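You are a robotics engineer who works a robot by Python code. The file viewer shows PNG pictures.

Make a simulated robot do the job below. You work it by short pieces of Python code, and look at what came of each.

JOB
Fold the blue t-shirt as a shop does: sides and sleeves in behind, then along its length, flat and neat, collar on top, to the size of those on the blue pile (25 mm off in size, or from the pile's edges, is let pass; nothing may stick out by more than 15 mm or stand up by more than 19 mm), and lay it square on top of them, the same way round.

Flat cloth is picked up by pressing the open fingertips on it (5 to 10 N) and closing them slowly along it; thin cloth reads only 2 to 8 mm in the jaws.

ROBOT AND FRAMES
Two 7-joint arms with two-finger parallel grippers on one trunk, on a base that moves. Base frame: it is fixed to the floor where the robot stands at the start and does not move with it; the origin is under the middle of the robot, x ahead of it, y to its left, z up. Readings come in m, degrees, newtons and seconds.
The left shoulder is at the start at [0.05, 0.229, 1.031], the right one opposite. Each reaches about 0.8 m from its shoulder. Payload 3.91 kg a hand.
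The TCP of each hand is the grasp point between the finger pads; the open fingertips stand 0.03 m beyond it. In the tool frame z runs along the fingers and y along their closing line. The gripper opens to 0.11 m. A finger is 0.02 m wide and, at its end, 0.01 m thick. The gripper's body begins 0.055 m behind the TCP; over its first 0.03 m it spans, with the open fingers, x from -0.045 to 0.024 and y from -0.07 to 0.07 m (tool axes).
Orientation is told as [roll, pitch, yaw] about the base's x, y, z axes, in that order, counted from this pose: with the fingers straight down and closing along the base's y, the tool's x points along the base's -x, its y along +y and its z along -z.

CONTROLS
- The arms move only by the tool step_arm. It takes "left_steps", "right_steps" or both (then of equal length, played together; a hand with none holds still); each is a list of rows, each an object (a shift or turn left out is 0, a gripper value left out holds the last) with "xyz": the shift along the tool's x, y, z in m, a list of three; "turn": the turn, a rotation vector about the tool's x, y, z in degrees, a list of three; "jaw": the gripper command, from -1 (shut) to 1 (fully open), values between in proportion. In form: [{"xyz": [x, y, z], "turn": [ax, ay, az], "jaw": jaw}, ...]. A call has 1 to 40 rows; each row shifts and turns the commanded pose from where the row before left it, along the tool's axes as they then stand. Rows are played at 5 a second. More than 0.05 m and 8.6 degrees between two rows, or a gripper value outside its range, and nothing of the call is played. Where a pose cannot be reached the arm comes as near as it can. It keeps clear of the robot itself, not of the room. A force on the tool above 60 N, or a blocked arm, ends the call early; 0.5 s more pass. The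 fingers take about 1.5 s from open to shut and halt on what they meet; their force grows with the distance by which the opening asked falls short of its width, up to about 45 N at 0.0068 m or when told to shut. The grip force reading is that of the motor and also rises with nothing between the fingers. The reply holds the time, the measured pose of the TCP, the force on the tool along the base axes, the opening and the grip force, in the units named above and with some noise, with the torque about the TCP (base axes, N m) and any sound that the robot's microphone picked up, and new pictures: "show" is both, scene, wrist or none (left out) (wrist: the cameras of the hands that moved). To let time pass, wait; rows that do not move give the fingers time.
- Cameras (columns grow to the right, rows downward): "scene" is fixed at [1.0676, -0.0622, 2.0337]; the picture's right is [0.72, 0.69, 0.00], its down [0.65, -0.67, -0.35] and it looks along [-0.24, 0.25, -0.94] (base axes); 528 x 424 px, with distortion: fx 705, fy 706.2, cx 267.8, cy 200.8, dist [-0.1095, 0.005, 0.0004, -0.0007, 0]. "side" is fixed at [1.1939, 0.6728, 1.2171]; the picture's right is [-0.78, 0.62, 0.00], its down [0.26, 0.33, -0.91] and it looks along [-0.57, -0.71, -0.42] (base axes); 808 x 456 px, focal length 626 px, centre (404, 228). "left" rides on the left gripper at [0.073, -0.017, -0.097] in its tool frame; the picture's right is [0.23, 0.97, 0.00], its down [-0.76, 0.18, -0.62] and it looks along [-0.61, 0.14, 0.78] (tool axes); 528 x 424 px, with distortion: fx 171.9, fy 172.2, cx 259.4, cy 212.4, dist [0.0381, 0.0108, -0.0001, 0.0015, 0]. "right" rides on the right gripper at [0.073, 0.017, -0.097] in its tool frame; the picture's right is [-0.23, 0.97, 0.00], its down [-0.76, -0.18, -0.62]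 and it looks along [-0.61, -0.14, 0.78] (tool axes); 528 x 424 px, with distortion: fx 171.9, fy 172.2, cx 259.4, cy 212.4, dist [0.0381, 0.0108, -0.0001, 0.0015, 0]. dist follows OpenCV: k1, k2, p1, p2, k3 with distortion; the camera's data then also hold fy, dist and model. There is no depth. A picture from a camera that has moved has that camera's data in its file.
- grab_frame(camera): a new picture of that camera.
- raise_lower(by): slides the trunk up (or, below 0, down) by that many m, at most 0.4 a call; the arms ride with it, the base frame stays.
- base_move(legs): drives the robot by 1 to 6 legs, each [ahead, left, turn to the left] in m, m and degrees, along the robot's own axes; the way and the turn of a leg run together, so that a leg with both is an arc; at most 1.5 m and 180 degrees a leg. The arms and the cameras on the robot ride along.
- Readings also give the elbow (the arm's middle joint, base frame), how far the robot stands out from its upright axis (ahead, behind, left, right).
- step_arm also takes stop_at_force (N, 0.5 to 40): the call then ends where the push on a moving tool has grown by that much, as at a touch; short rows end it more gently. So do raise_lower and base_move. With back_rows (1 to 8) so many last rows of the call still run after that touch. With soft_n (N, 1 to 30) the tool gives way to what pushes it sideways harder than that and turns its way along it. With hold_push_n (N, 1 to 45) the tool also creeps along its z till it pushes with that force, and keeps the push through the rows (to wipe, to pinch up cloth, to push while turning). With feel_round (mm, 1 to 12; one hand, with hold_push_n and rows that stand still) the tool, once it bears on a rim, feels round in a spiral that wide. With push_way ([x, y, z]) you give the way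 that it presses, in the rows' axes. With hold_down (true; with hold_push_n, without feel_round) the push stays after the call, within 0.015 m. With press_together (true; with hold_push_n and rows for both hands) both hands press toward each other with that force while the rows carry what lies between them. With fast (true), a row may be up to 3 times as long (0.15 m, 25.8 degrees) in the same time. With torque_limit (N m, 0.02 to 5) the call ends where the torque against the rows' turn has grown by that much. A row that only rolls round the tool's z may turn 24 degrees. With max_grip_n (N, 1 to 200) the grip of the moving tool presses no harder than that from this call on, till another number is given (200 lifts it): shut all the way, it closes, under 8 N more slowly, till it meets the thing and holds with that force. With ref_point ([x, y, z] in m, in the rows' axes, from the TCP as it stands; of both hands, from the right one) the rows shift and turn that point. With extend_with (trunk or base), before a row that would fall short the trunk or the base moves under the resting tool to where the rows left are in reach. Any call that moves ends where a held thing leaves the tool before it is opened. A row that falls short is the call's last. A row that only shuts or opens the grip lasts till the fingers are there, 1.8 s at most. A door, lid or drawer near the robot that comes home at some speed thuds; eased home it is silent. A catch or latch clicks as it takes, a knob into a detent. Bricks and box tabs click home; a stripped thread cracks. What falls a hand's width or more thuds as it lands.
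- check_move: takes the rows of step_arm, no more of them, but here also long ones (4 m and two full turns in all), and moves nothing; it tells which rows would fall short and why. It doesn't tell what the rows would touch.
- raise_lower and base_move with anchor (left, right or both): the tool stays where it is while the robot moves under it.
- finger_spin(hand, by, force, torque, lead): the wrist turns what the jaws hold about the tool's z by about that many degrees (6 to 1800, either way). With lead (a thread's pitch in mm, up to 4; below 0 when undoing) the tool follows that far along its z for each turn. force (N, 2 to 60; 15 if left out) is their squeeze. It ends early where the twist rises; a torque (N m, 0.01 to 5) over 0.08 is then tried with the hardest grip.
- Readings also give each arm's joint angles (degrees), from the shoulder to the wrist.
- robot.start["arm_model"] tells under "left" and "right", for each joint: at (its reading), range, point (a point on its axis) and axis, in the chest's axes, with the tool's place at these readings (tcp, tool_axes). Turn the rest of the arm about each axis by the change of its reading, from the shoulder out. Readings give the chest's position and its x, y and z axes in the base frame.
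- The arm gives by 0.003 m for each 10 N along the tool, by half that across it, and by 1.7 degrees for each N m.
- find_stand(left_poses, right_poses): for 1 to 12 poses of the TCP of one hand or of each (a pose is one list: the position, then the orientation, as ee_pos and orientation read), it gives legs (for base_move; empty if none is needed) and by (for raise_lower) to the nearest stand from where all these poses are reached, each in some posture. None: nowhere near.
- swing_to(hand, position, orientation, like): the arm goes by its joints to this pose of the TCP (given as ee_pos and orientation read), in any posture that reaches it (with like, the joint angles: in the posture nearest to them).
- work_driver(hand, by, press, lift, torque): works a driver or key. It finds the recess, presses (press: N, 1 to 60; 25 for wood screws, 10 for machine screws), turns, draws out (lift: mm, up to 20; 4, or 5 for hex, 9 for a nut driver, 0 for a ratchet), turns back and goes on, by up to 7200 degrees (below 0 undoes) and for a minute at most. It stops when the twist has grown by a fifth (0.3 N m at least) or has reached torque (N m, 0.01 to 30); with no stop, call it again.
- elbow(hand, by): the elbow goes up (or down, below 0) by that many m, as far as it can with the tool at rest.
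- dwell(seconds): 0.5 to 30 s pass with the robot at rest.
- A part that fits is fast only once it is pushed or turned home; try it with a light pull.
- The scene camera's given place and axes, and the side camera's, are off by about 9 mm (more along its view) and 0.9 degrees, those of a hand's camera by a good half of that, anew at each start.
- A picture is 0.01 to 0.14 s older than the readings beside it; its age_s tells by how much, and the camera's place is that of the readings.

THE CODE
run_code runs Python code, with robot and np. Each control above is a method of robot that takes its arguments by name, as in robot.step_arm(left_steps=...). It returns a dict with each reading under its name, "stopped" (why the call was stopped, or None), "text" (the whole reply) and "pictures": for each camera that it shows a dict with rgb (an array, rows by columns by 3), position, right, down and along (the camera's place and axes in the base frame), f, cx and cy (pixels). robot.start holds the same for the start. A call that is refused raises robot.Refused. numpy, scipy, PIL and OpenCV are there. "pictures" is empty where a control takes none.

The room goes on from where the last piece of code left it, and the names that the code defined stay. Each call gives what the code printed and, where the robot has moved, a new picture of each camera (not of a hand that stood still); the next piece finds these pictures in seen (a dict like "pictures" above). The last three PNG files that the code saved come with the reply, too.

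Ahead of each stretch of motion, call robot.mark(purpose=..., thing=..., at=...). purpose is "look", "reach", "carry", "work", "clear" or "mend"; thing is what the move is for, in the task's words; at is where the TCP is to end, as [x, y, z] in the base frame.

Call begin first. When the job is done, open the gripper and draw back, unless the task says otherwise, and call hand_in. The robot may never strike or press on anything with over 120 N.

Request:
begin()

```text
The code runs in /workdir/runs/start0.
time: 0.0
left_ee_pos: [0.5204, 0.2842, 1.0487]
left_orientation: [-0.1, -0.2, 0.4]
left_wrist_force: [0.0, 0.0, 0.0]
left_moment: [0.0, 0.0, 0.0]
left_grip_width: 0.11
left_finger_force: 0.1
left_joint angles: [126.8, 39.6, -112.6, 72.1, -64.3, 100.4, -150.3]
left_elbow: [0.2548, 0.412, 1.175]
right_ee_pos: [0.4492, -0.0754, 1.0593]
right_orientation: [0.3, 0.3, 0.3]
right_wrist_force: [0.0, 0.0, 0.0]
right_moment: [0.0, 0.0, 0.0]
right_grip_width: 0.11
right_finger_force: 0.0
right_joint angles: [125.4, 22.1, -99.8, 83.8, -57.6, 97.5, -119.2]
right_elbow: [0.292, -0.3268, 1.199]
trunk travel left (down, up): [-0.251, 0.252]
robot x, y, heading: [-0.0013, -0.0016, -0.1]
stands out: [0.57, 0.3, 0.48, 0.39]
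chest position: [-0.0, -0.0001, 1.0308]
chest axes: [[1.0, 0.0, 0.0], [0.0, 1.0, 0.0], [0.0, 0.0, 1.0]]
at 0 s; pictures: scene, right, left, side
```

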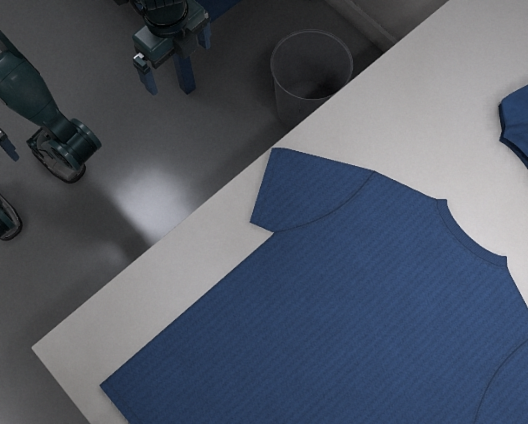

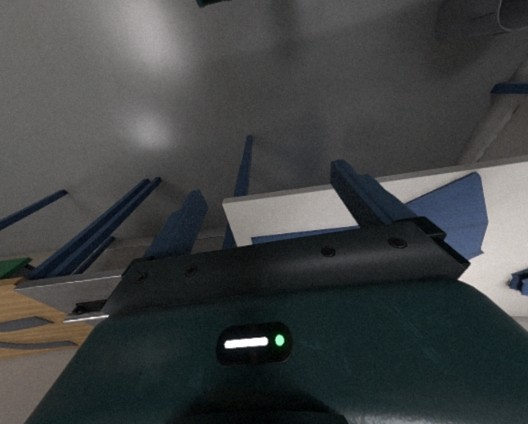

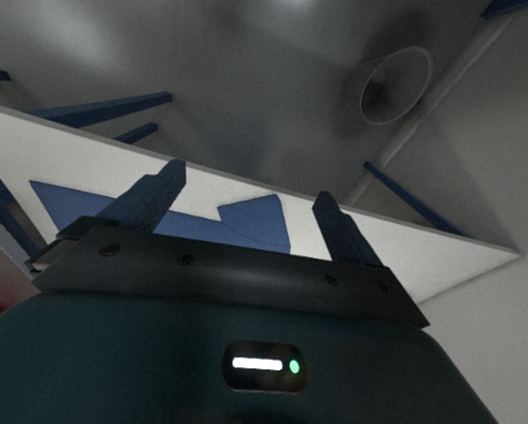

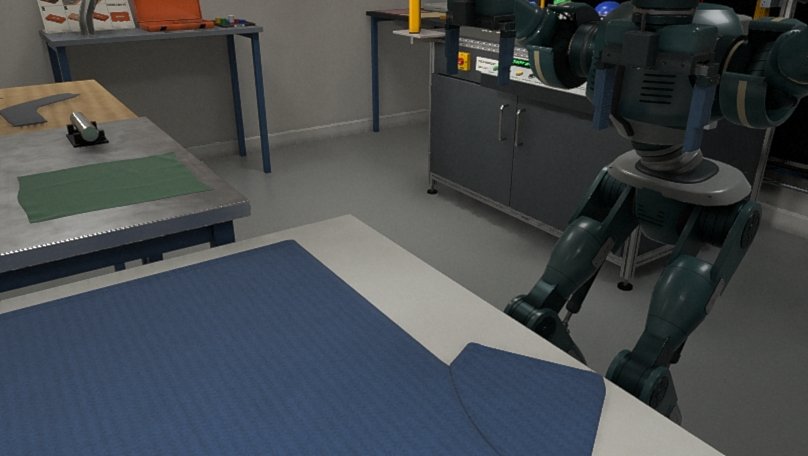

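```python
import cv2, numpy as np
from PIL import Image
st=robot.start
print(st.keys())
for k,p in st['pictures'].items():
    print(k,{a:(b if a!='rgb' else b.shape) for a,b in p.items()})
print(st['arm_model'])
def save(p,name,s=2):
    im=p['rgb'] if isinstance(p,dict) else p
    Image.fromarray(cv2.resize(np.asarray(im),None,fx=s,fy=s,interpolation=cv2.INTER_CUBIC)).save(name)
save(st['pictures']['scene'],'a.png',2.5)
save(st['pictures']['left'],'b.png',2.5)
save(st['pictures']['right'],'c.png',2.5)
```

```text
dict_keys(['stopped', 'text', 'time', 'left_ee_pos', 'left_orientation', 'left_wrist_force', 'left_moment', 'left_grip_width', 'left_finger_force', 'left_joint angles', 'left_elbow', 'right_ee_pos', 'right_orientation', 'right_wrist_force', 'right_moment', 'right_grip_width', 'right_finger_force', 'right_joint angles', 'right_elbow', 'trunk travel left (down, up)', 'robot x, y, heading', 'stands out', 'chest position', 'chest axes', 'pictures', 'arm_model'])
scene {'position': array([ 1.0676, -0.0622,  2.0337]), 'right': array([0.7193, 0.6947, 0.    ]), 'down': array([ 0.6512, -0.6742, -0.3483]), 'along': array([-0.242 ,  0.2506, -0.9374]), 'f': 705.0, 'cx': 267.8, 'cy': 200.8, 'fy': 706.2, 'dist': array([-0.1095,  0.005 ,  0.0004, -0.0007,  0.    ]), 'model': 'radial', 'age_s': 0.032, 'rgb': (424, 528, 3)}
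right {'position': array([ 0.3764, -0.0592,  1.1569]), 'right': array([0.2219, 0.975 , 0.0043]), 'down': array([ 0.7646, -0.1768,  0.6198]), 'along': array([ 0.6051, -0.1342, -0.7847]), 'f': 171.9, 'cx': 259.4, 'cy': 212.4, 'fy': 172.2, 'dist': array([ 0.0381,  0.0108, -0.0001,  0.0015,  0.    ]), 'model': 'radial', 'age_s': 0.034, 'rgb': (424, 528, 3)}
left {'position': array([0.4474, 0.2677, 1.1459]), 'right': array([-0.2341,  0.9721, -0.0038]), 'down': array([0.7574, 0.1849, 0.6262]), 'along': array([ 0.6095,  0.1437, -0.7796]), 'f': 171.9, 'cx': 259.4, 'cy': 212.4, 'fy': 172.2, 'dist': array([ 0.0381,  0.0108, -0.0001,  0.0015,  0.    ]), 'model': 'radial', 'age_s': 0.037, 'rgb': (424, 528, 3)}
side {'position': array([1.1939, 0.6728, 1.2171]), 'right': array([-0.7813,  0.6242,  0.    ]), 'down': array([ 0.26  ,  0.3254, -0.9091]), 'along': array([-0.5675, -0.7103, -0.4165]), 'f': 626.4, 'cx': 404.0, 'cy': 228.0, 'age_s': 0.044, 'rgb': (456, 808, 3)}
{'left': {'at': [126.83, 39.6, -112.6, 72.09, -64.33, 100.42, -150.33], 'range': [[-66.0, 170.0], [-23.0, 147.0], [-147.0, 147.0], [2.0, 144.0], [-164.0, 164.0], [-115.0, 115.0], [-172.0, 172.0]], 'point': [[0.05, 0.1646, 0.0], [0.05, 0.229, 0.0], [0.1074, 0.2883, 0.043], [0.2552, 0.4124, 0.1441], [0.3449, 0.3827, 0.1704], [0.5198, 0.2846, 0.2081], [0.52, 0.2845, 0.1531]], 'axis': [[0.0, -1.0, 0.0], [-0.5994, 0.0, 0.8004], [-0.6168, -0.6374, -0.4619], [0.3573, 0.2961, -0.8858], [-0.8571, 0.4809, -0.185], [0.4893, 0.8721, -0.0001], [-0.0037, 0.0022, 1.0]], 'slides': [False, False, False, False, False, False, False], 'tcp': [0.5205, 0.2842, 0.0181], 'tool_axes': [[-1.0, -0.0065, -0.0037], [-0.0065, 1.0, -0.0022], [0.0037, -0.0022, -1.0]]}, 'right': {'at': [125.4, 22.06, -99.76, 83.79, -57.6, 97.54, -119.15], 'range': [[-66.0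, 170.0], [-23.0, 147.0], [-147.0, 147.0], [2.0, 144.0], [-164.0, 164.0], [-115.0, 115.0], [-172.0, 172.0]], 'point': [[0.05, -0.1646, 0.0], [0.05, -0.229, 0.0], [0.1203, -0.2639, 0.0499], [0.2922, -0.3272, 0.168], [0.3523, -0.2534, 0.1913], [0.4501, -0.0764, 0.2187], [0.4499, -0.0761, 0.1637]], 'axis': [[0.0, -1.0, 0.0], [0.5793, 0.0, -0.8151], [0.7554, -0.3756, 0.5369], [-0.519, 0.157, 0.8402], [0.4793, 0.8674, 0.134], [-0.8757, 0.4829, 0.0066], [-0.0044, 0.0057, -1.0]], 'slides': [False, False, False, False, False, False, False], 'tcp': [0.4493, -0.0753, 0.0287], 'tool_axes': [[-1.0, -0.0049, 0.0044], [-0.0048, 1.0, 0.0057], [-0.0044, 0.0057, -1.0]]}}
at 0 s; pictures: a.png, b.png, c.png
```

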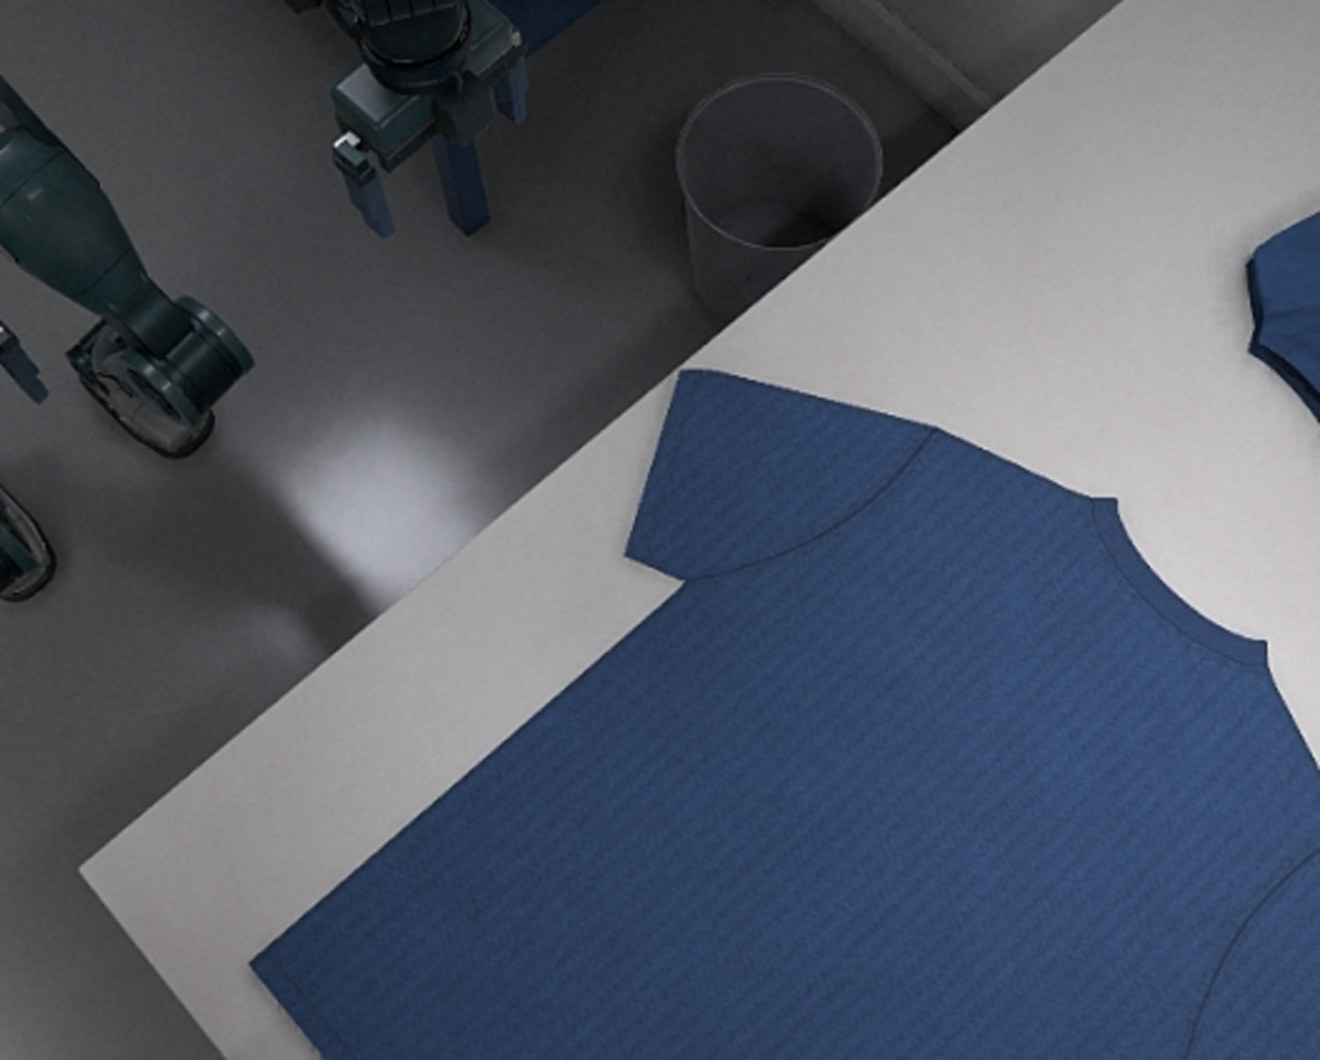

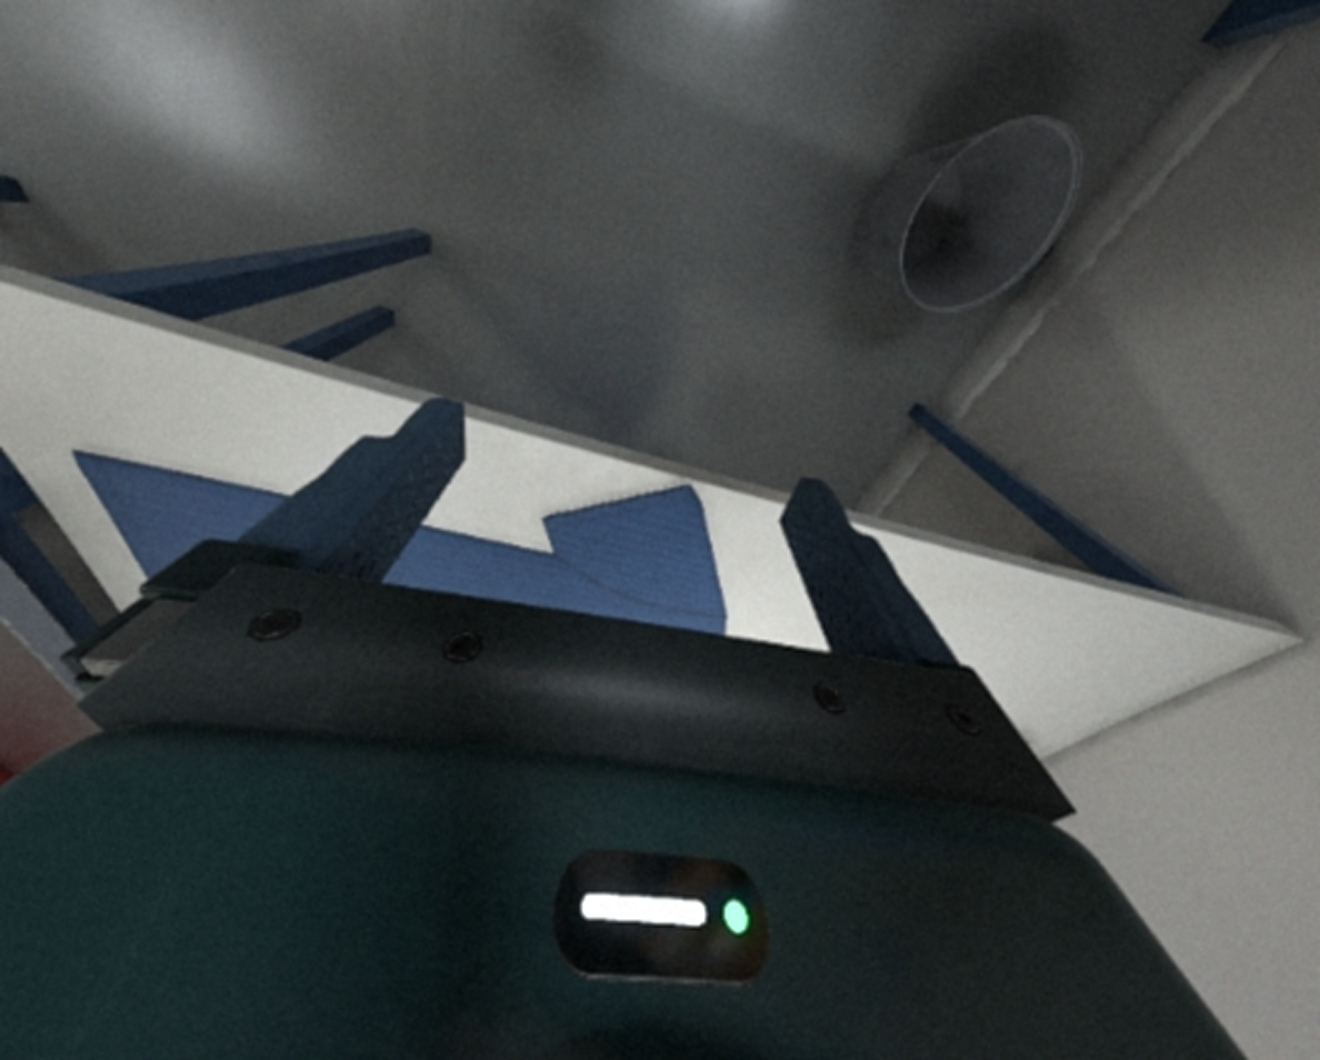

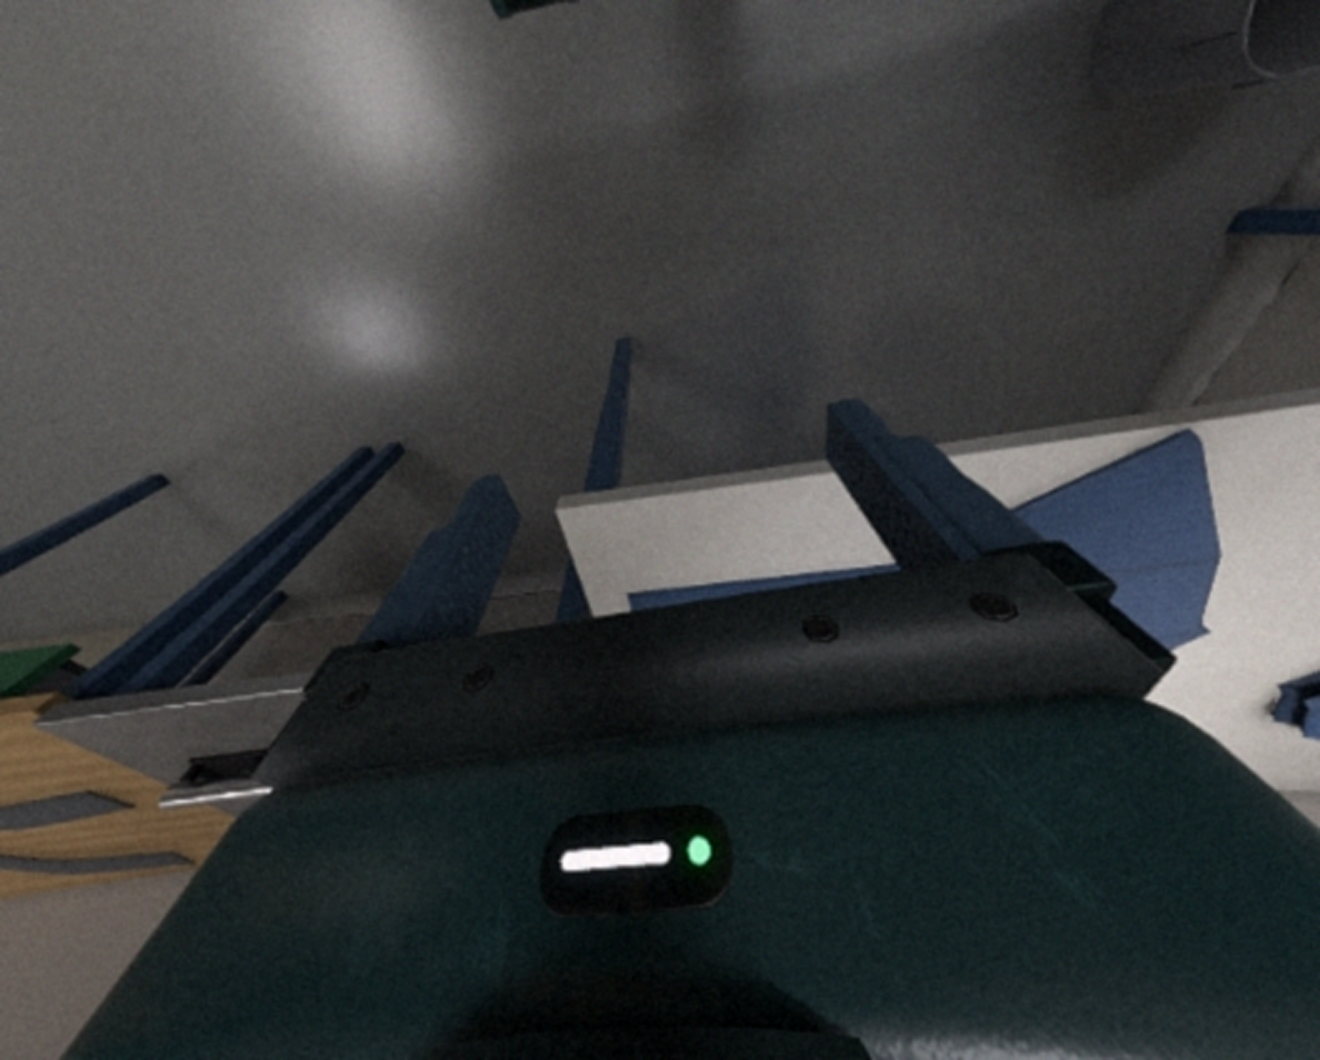

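```python
def K(p): return np.array([[p['f'],0,p['cx']],[0,p.get('fy',p['f']),p['cy']],[0,0,1.]])
def D(p): return np.array(p.get('dist',np.zeros(5)),float)
def Rm(p): return np.array([p['right'],p['down'],p['along']],float)
def ray(p,uv):
    n=cv2.undistortPointsIter(np.array([[uv]],float),K(p),D(p),None,None,(cv2.TERM_CRITERIA_COUNT|cv2.TERM_CRITERIA_EPS,100,1e-9))[0,0]
    d=Rm(p).T@np.array([n[0],n[1],1]); return np.array(p['position'],float),d/np.linalg.norm(d)
def onz(p,uv,z):
    o,d=ray(p,uv); return o+d*(z-o[2])/d[2]
def proj(p,X):
    X=np.atleast_2d(X); c=(X-np.array(p['position']))@Rm(p).T
    x=c[:,0]/c[:,2]; y=c[:,1]/c[:,2]; k1,k2,p1,p2,k3=D(p); r2=x*x+y*y
    f=1+k1*r2+k2*r2**2+k3*r2**3
    xd=x*f+2*p1*x*y+p2*(r2+2*x*x); yd=y*f+p1*(r2+2*y*y)+2*p2*x*y
    u=np.stack([xd*p['f']+p['cx'],yd*p.get('fy',p['f'])+p['cy']],1)
    u[c[:,2]<=0.01]=-1e4
    if D(p)[0]<0: u[r2>1.5]=-1e4
    return u
def tri(obs):
    A=np.zeros((3,3));b=np.zeros(3);rs=[]
    for p,uv in obs:
        o,d=ray(p,uv);M=np.eye(3)-np.outer(d,d);A+=M;b+=M@o;rs.append((o,M))
    X=np.linalg.solve(A,b); return X,[round(float(np.linalg.norm(M@(X-o))),4) for o,M in rs]
P0=st['pictures'];S,Sd,L,R_=P0['scene'],P0['side'],P0['left'],P0['right']
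pts={'tcorner':[(S,(32,347.5)),(Sd,(351,214)),(R_,(223.2,204))],
'hem':[(S,(100,385)),(Sd,(293,239.5)),(L,(30,181)),(R_,(251.5,237.5))],
'sltip':[(S,(272.5,148.5)),(Sd,(603,376)),(L,(276,194.3)),(R_,(476,172.3))],
'sllow':[(S,(250,222)),(Sd,(471,342.5)),(L,(217.3,207.3))],
'pit':[(S,(274,232)),(Sd,(449,365)),(L,(221,221))]}
for k,o in pts.items(): print(k,*tri(o))
def top(p,z,x0,x1,y0,y1,res=0.001,grid=0.1):
    # picture: up=+x, left=+y
    xs=np.arange(x1,x0,-res);ys=np.arange(y1,y0,-res)
    X,Y=np.meshgrid(xs,ys,indexing='ij')
    u=proj(p,np.stack([X.ravel(),Y.ravel(),np.full(X.size,z)],1)).astype(np.float32).reshape(X.shape+(2,))
    im=cv2.remap(np.ascontiguousarray(p['rgb']),u[...,0],u[...,1],cv2.INTER_CUBIC)
    if grid:
        ov=im.copy()
        for x in np.arange(np.ceil(x0/grid)*grid,x1,grid):
            r=int(round((x1-x)/res));cv2.line(ov,(0,r),(im.shape[1],r),(255,255,0),1)
        for y in np.arange(np.ceil(y0/grid)*grid,y1,grid):
            c=int(round((y1-y)/res));cv2.line(ov,(c,0),(c,im.shape[0]),(255,255,0),1)
        im=cv2.addWeighted(im,0.7,ov,0.3,0)
        for x in np.arange(np.ceil(x0/grid)*grid,x1,grid):
            r=int(round((x1-x)/res));cv2.putText(im,'%.2f'%x,(2,r-2),0,0.4,(255,60,60),1)
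        for y in np.arange(np.ceil(y0/grid)*grid,y1,grid):
            c=int(round((y1-y)/res));cv2.putText(im,'%.2f'%y,(c+2,12),0,0.4,(255,60,60),1)
    return im
```

```text
tcorner [ 0.62242074 -0.21686163  0.76413187] [0.0091, 0.012, 0.0042]
hem [ 0.76376738 -0.17437374  0.77631962] [0.0077, 0.0117, 0.0095, 0.0029]
sltip [0.66854259 0.36569607 0.77602994] [0.0078, 0.0035, 0.0027, 0.0072]
sllow [0.7432992  0.22434637 0.7758226 ] [0.0061, 0.0089, 0.0037]
pit [0.79090497 0.2396901  0.77508183] [0.0038, 0.0073, 0.0044]
at 0 s; pictures: none, as the robot has not moved
```

```python
Image.fromarray(top(S,0.772,0.5,1.6,-0.4,1.0,0.0012)).save('a.png')
Image.fromarray(top(Sd,0.772,0.5,1.6,-0.4,1.0,0.0012)).save('b.png')
Image.fromarray(top(R_,0.772,0.5,1.9,-0.4,1.6,0.0016)).save('c.png')
for n,uv in dict(hem=(100,385),tip=(272.5,148.5),low=(250,222),pit=(274,232),sh=(374,171),neckA=(437,199),colA=(446.5,199.5),colB=(506.5,256.5),neckB=(507,267),tc=(32,347.5),te=(449,0)).items(): print(n,onz(S,uv,0.772).round(3))
for uv in [(521,256),(0,107),(420,302)]: print(onz(L,uv,0.772).round(3))
o=onz(L,(415,68),0.3);print(o, onz(S,(312,64),0.3))
```

```text
hem [ 0.769 -0.179  0.772]
tip [0.673 0.36  0.772]
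low [0.747 0.221 0.772]
pit [0.794 0.238 0.772]
sh [0.848 0.463 0.772]
neckA [0.973 0.504 0.772]
colA [0.987 0.516 0.772]
colB [1.142 0.507 0.772]
neckB [1.155 0.491 0.772]
tc [ 0.632 -0.222  0.772]
te [0.702 0.884 0.772]
[0.717 1.146 0.772]
[ 0.619 -0.156  0.772]
[1.06  1.133 0.772]
[0.32763735 0.81153673 0.3       ] [0.42278042 0.78637211 0.3       ]
at 0 s; pictures: a.png, b.png, c.png
```

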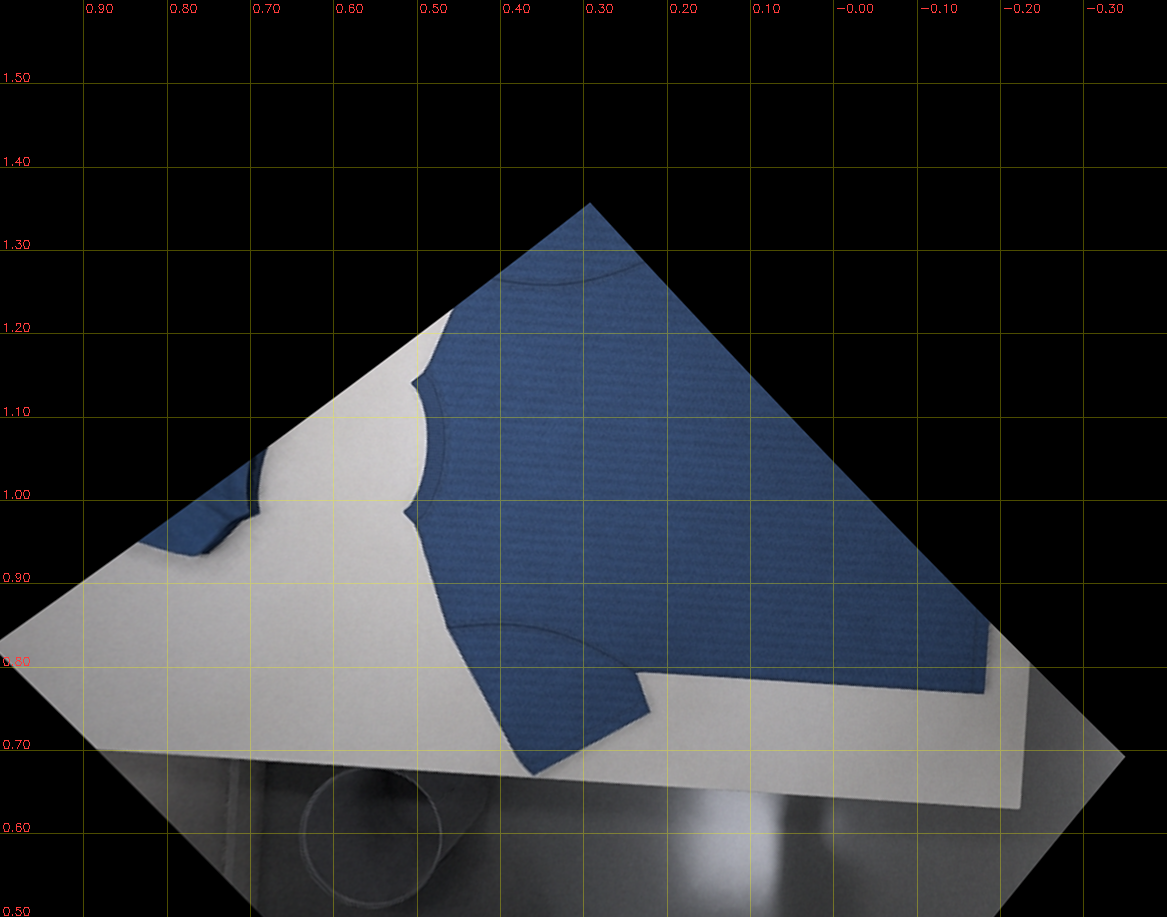

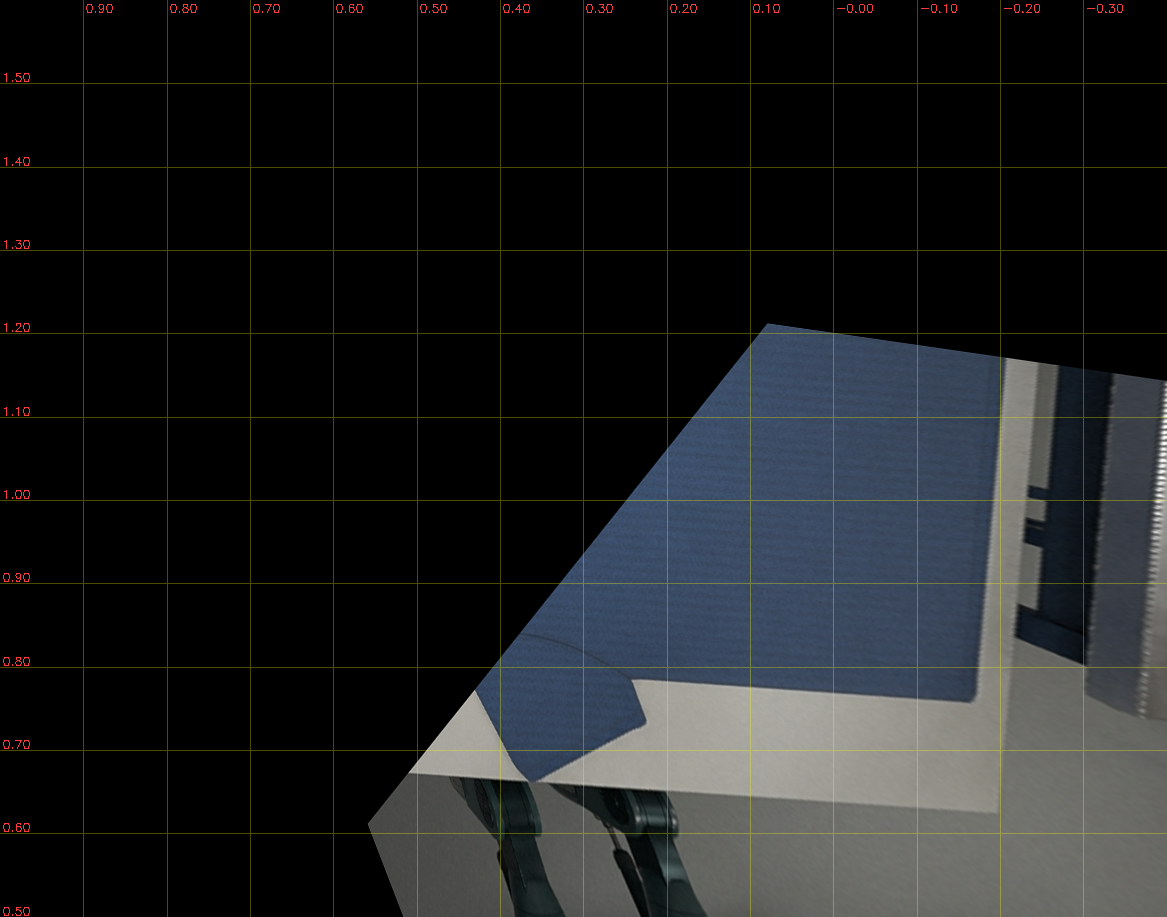

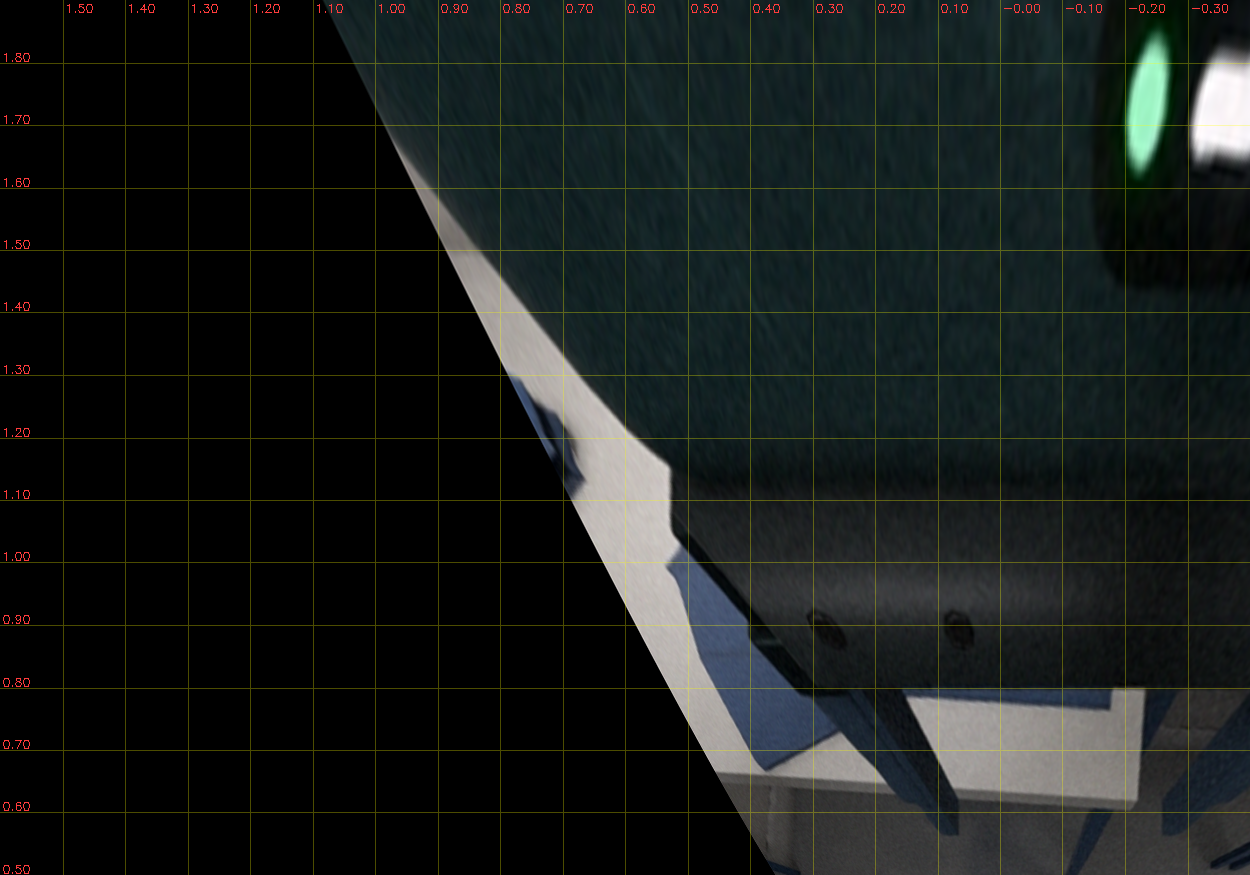

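```python
print('knee',tri([(S,(76,142)),(Sd,(642,385))]))
print('foot',onz(S,(72,181),0.0),onz(S,(8,238),0.0))
print('far edge',onz(R_,(518,316),0.772),onz(R_,(527,317),0.772))
print('legs',onz(L,(169,97),0),onz(L,(156,127),0),onz(L,(366,164),0),onz(R_,(249,136),0), onz(L,(484,16),0))
print('wall base',onz(R_,(200,235),0),onz(R_,(220,232),0))
for x in [0.8,1.0,1.1,1.2,1.3,1.4]:
  for pit in [0,-30]:
    try:
        r=robot.find_stand(left_poses=[[x,0.4,0.80,0,pit,0]],right_poses=[[x,-0.15,0.80,0,pit,0]])
        print(x,pit,r['text'])
    except Exception as e: print(x,pit,e)
save(Sd,'a.png',1.8)
```

```text
knee (array([0.15654396, 0.15673146, 0.37272757]), [0.0083, 0.0083])
foot [0.05500907 0.10262044 0.        ] [ 0.0545071  -0.15843188  0.        ]
far edge [1.49989024 0.85888862 0.772     ] [1.50981783 0.89086227 0.772     ]
legs [ 0.67601146 -0.19062977  0.        ] [ 0.85085607 -0.28122582  0.        ] [0.75837059 1.08742169 0.        ] [ 0.65544602 -0.18518066  0.        ] [0.11360517 1.13495023 0.        ]
wall base [ 1.4077267  -0.86795863  0.        ] [ 1.41348364 -0.66970496  0.        ]
0.8 0 legs: [[0.3, 0.0, 0.0]]
by: 0.0
0.8 -30 legs: [[0.225, 0.0, 0.0]]
by: 0.0
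1.0 0 legs: [[0.45, 0.15, 0.0]]
by: 0.0
1.0 -30 legs: [[0.375, 0.15, 0.0]]
by: 0.0
1.1 0 legs: None
by: None
1.1 -30 legs: [[0.45, 0.15, 0.0]]
by: -0.1
1.2 0 legs: None
by: None
1.2 -30 legs: None
by: None
1.3 0 legs: None
by: None
1.3 -30 legs: None
by: None
1.4 0 legs: None
by: None
1.4 -30 legs: None
by: None
at 0 s; pictures: scene, side, a.png
```

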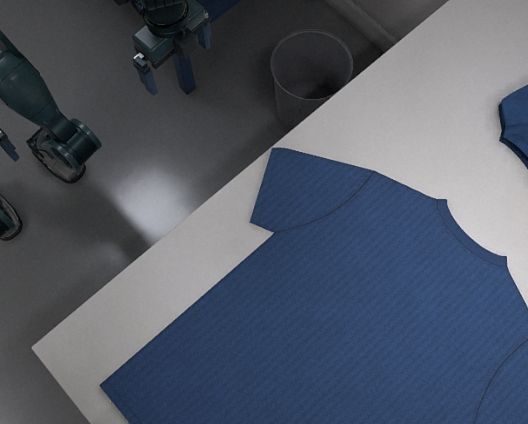

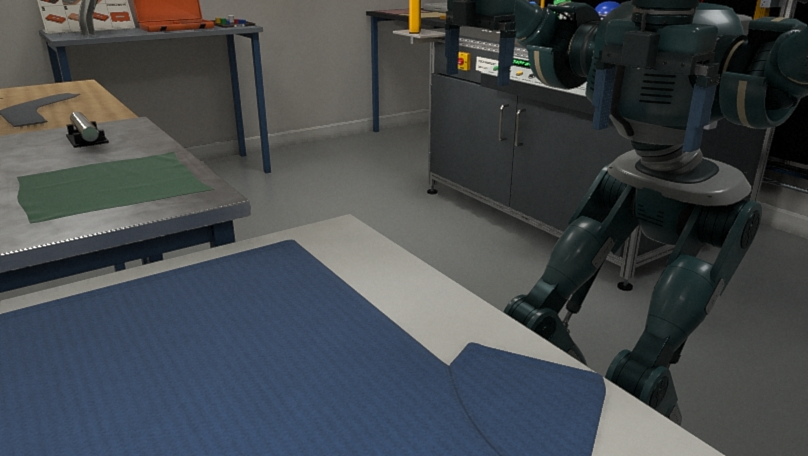

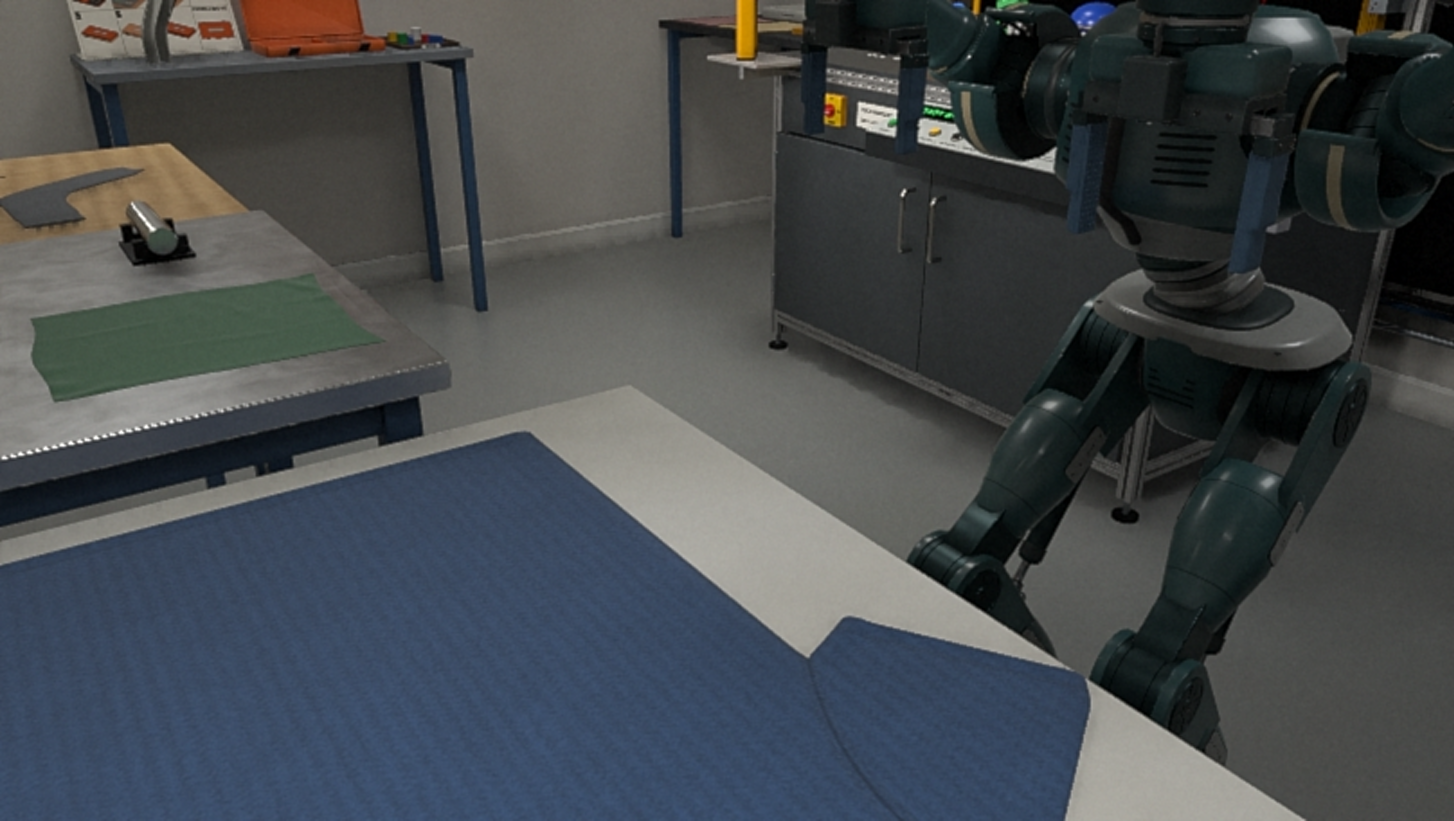

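```python
from scipy.optimize import least_squares
from scipy.spatial.transform import Rotation as Ro
rimS=np.array([(678,160),(700,105),(780,75),(860,110),(883,165),(860,212),(780,247),(705,215)])/2.5
rimL=np.array([(1040,117),(1081,160),(1060,225),(1000,290),(940,311),(902,265),(925,195),(985,135)])/2.5
def f(x):
    r=[]
    for p,pp in ((S,rimS),(L,rimL)):
        for uv in pp:
            q=onz(p,uv,x[2]); r.append(np.hypot(q[0]-x[0],q[1]-x[1])-x[3])
    return r
s=least_squares(f,[0.4,0.8,0.3,0.11]);print('bin',s.x.round(3),np.abs(s.fun).max())
AM=st['arm_model']
def fk(h,q,full=False):
    m=AM[h];Rr=np.eye(3);t=np.zeros(3);ps=[]
    for i in range(7):
        p=np.array(m['point'][i]);a=np.array(m['axis'][i]);a=a/np.linalg.norm(a)
        ps.append(Rr@p+t)
        Ri=Ro.from_rotvec(a*np.radians(q[i]-m['at'][i])).as_matrix()
        t=t+Rr@(p-Ri@p);Rr=Rr@Ri
    T=Rr@np.array(m['tool_axes']).T;P=Rr@np.array(m['tcp'])+t
    return (P,T,ps) if full else (P,T)
R0=np.diag([-1.,1,-1])
def ori(rpy): return Ro.from_euler('xyz',rpy,degrees=True).as_matrix()@R0
def rpy(Rt): return Ro.from_matrix(Rt@R0.T).as_euler('xyz',degrees=True)
print(fk('left',AM['left']['at']),ori(st['left_orientation']))
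for P in [[1.06,0.72,0.86,0,-40,30],[1.06,1.0,1.15,0,-70,30],[0.95,0.72,0.86,0,0,0],[0.95,1.0,0.86,0,0,0],[1.18,1.0,0.86,0,-40,20]]:
    print(P,robot.find_stand(left_poses=[P])['text'].replace('\n',' '),'|',robot.find_stand(right_poses=[P])['text'].replace('\n',' '))
```

```text
bin [0.394 0.824 0.234 0.12 ] 0.008166817799037066
(array([0.5205, 0.2842, 0.0181]), array([[-1.    , -0.0065,  0.0037],
       [-0.0065,  1.    , -0.0022],
       [-0.0037, -0.0022, -1.    ]])) [[-0.99996954 -0.00697516  0.00350275]
 [-0.00698122  0.99997415 -0.00172092]
 [-0.00349065 -0.00174532 -0.99999238]]
[1.06, 0.72, 0.86, 0, -40, 30] legs: [[0.45, 0.3, 0.0]] by: 0.0 | legs: [[0.45, 0.375, 0.0], [0.0, 0.0, 60.0]] by: -0.2
[1.06, 1.0, 1.15, 0, -70, 30] legs: [[0.525, 0.375, 0.0]] by: 0.0 | legs: [[0.45, 0.375, 0.0], [0.0, 0.0, 90.0]] by: 0.1
[0.95, 0.72, 0.86, 0, 0, 0] legs: [[0.45, 0.3, 0.0]] by: 0.0 | legs: [[0.45, 0.3, 0.0], [0.0, 0.0, 90.0]] by: 0.0
[0.95, 1.0, 0.86, 0, 0, 0] legs: [[0.525, 0.375, 0.0]] by: 0.0 | legs: None by: None
[1.18, 1.0, 0.86, 0, -40, 20] legs: None by: None | legs: None by: None
at 0 s; pictures: scene, side
```

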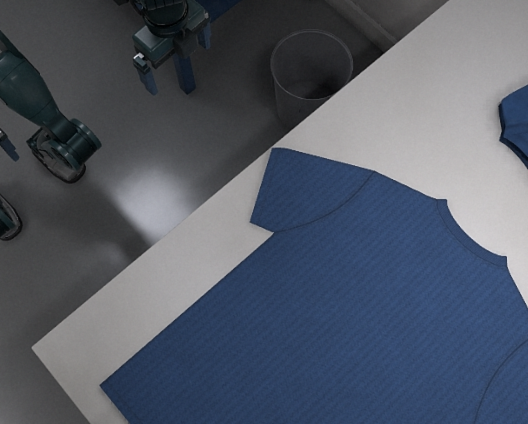

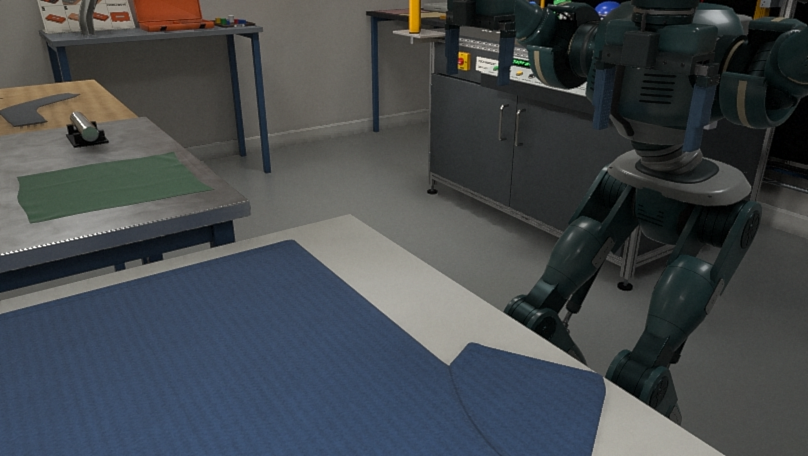

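```python
from scipy.spatial.transform import Slerp
cur={h:(np.array(st[h+'_ee_pos']),ori(st[h+'_orientation'])) for h in('left','right')}
last=st
def upd(r):
    global last
    last=r
    for h in('left','right'):
        if h+'_ee_pos' in r: cur[h]=(np.array(r[h+'_ee_pos']),ori(r[h+'_orientation']))
    return r
def brief(r):
    print('stopped',r['stopped'],'t',r.get('time'),'base',r.get('robot x, y, heading'),'chest',r.get('chest position'))
    for h in('left','right'):
        if h+'_ee_pos' in r: print(' ',h,r[h+'_ee_pos'],r[h+'_orientation'],'F',r[h+'_wrist_force'],'w',r[h+'_grip_width'],'gf',r[h+'_finger_force'],'q',r[h+'_joint angles'])
def rows_from(h,poses,jaws=None,start=None):
    p,Rr=start or cur[h];out=[]
    for i,(q,Q) in enumerate(poses):
        row={'xyz':[float(v) for v in Rr.T@(np.array(q)-p)],'turn':[float(v) for v in Ro.from_matrix(Rr.T@Q).as_rotvec(degrees=True)]}
        if jaws is not None and jaws[i] is not None: row['jaw']=float(jaws[i])
        out.append(row);p,Rr=np.array(q,float),Q
    return out
def seg(a,b,n,ease=False):
    sl=Slerp([0,1],Ro.from_matrix([a[1],b[1]]));o=[]
    for i in range(1,n+1):
        t=i/n
        if ease: t=0.5*t+0.5*(3*t*t-2*t**3)
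        o.append((np.array(a[0])+(np.array(b[0])-np.array(a[0]))*t,sl(t).as_matrix()))
    return o
def need(a,b,dl=0.04,da=7):
    return max(1,int(np.ceil(max(np.linalg.norm(np.array(b[0])-a[0])/dl,np.degrees(Ro.from_matrix(a[1].T@b[1]).magnitude())/da))))
def PO(x,y,z,r=0,p=0,yw=0): return (np.array([x,y,z],float),ori([r,p,yw]))
def jw(w): return w/0.055-1
def plan(way,dl=0.04,da=7,jaw=None):
    # way: {hand:[pose,...]} equal counts
    n=len(next(iter(way.values())));ps={h:[] for h in way};a={h:cur[h] for h in way}
    for i in range(n):
        m=max(need(a[h],way[h][i],dl,da) for h in way)
        for h in way: ps[h]+=seg(a[h],way[h][i],m);a[h]=way[h][i]
    kw={}
    for h in way:
        J=None
        if jaw and h in jaw: J=[jaw[h]]*len(ps[h])
        kw[h+'_steps']=rows_from(h,ps[h],J)
    return kw
robot.mark(purpose='reach',thing='blue t-shirt',at=[0.73,0.36,1.05])
r=upd(robot.base_move(legs=[[0.20,0.105,-3.4]]));brief(r)
kw=plan({'left':[PO(0.76,0.60,1.13,0,-48,42)]})
print(len(kw['left_steps']),robot.check_move(**kw)['text'])
```

```text
stopped None t 1.9 base [0.1983, 0.0972, -3.7] chest [0.1998, 0.0982, 1.0305]
  left [0.737, 0.3493, 1.0487] [-0.1, -0.2, -3.2] F [-0.1, 0.0, -0.1] w 0.11 gf 0.1 q [126.8, 39.6, -112.6, 72.1, -64.3, 100.4, -150.3]
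  right [0.6435, -0.0051, 1.0592] [0.3, 0.3, -3.3] F [0.1, -0.1, -0.1] w 0.11 gf 0.0 q [125.4, 22.1, -99.8, 83.8, -57.6, 97.5, -119.1]
10 every row is in reach
at 2 s; pictures: scene, right, left, side
```

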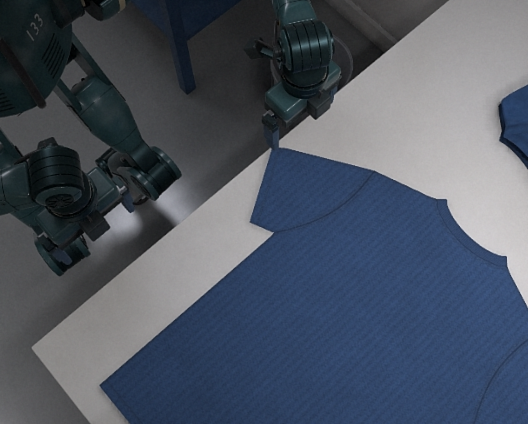

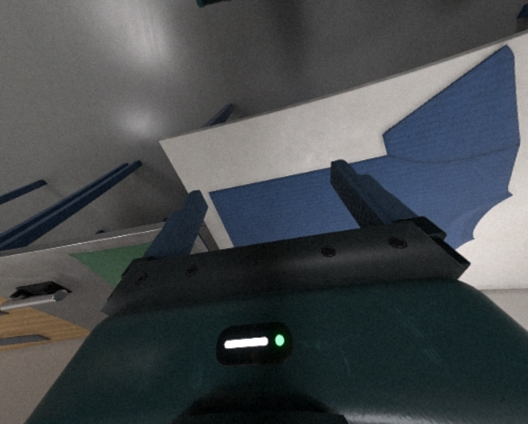

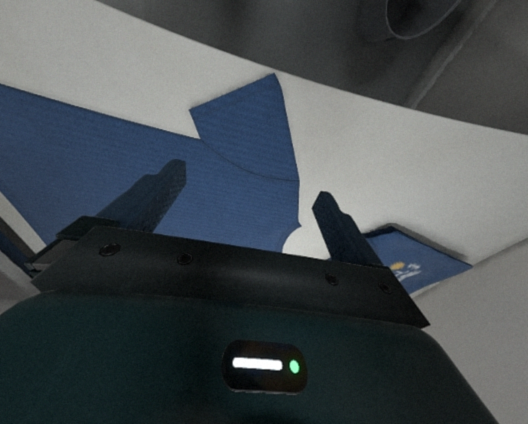

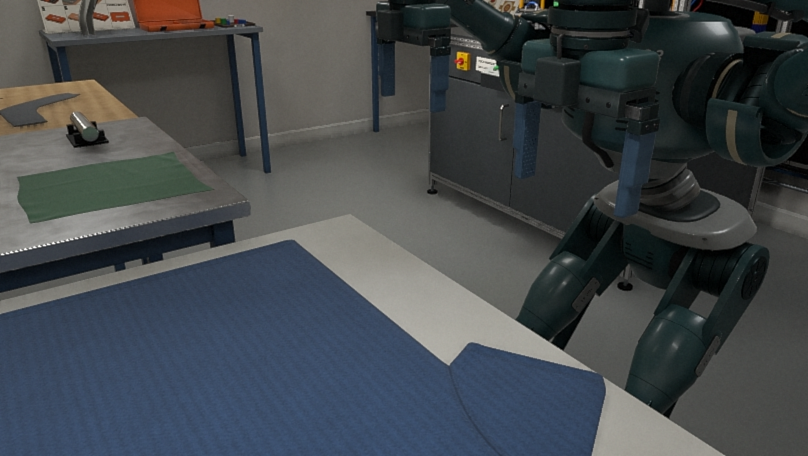

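```python
P1={k:v for k,v in seen.items()}
robot.mark(purpose='look',thing='blue pile',at=[0.76,0.60,1.13])
r=upd(robot.step_arm(**kw,show='wrist'));brief(r)
L2=robot.grab_frame(camera='left')['pictures']['left']
save(L2,'a.png',2.5)
Image.fromarray(top(L2,0.81,0.8,1.4,0.5,1.2,0.0007,0.05)).save('b.png')
```

```text
stopped None t 4.5 base [0.2059, 0.0946, -3.5] chest [0.2002, 0.0984, 1.0302]
  left [0.7602, 0.6003, 1.13] [0.0, -48.0, 41.8] F [-0.2, -0.4, -0.2] w 0.11 gf 0.0 q [143.8, 62.2, -123.1, 81.9, -110.4, 83.3, -123.3]
  right [0.6439, -0.005, 1.0593] [0.3, 0.3, -3.3] F [0.0, 0.1, 0.0] w 0.11 gf 0.1 q [125.4, 22.1, -99.7, 83.8, -57.6, 97.6, -119.2]
at 5 s; pictures: scene, left, side, a.png, b.png
```

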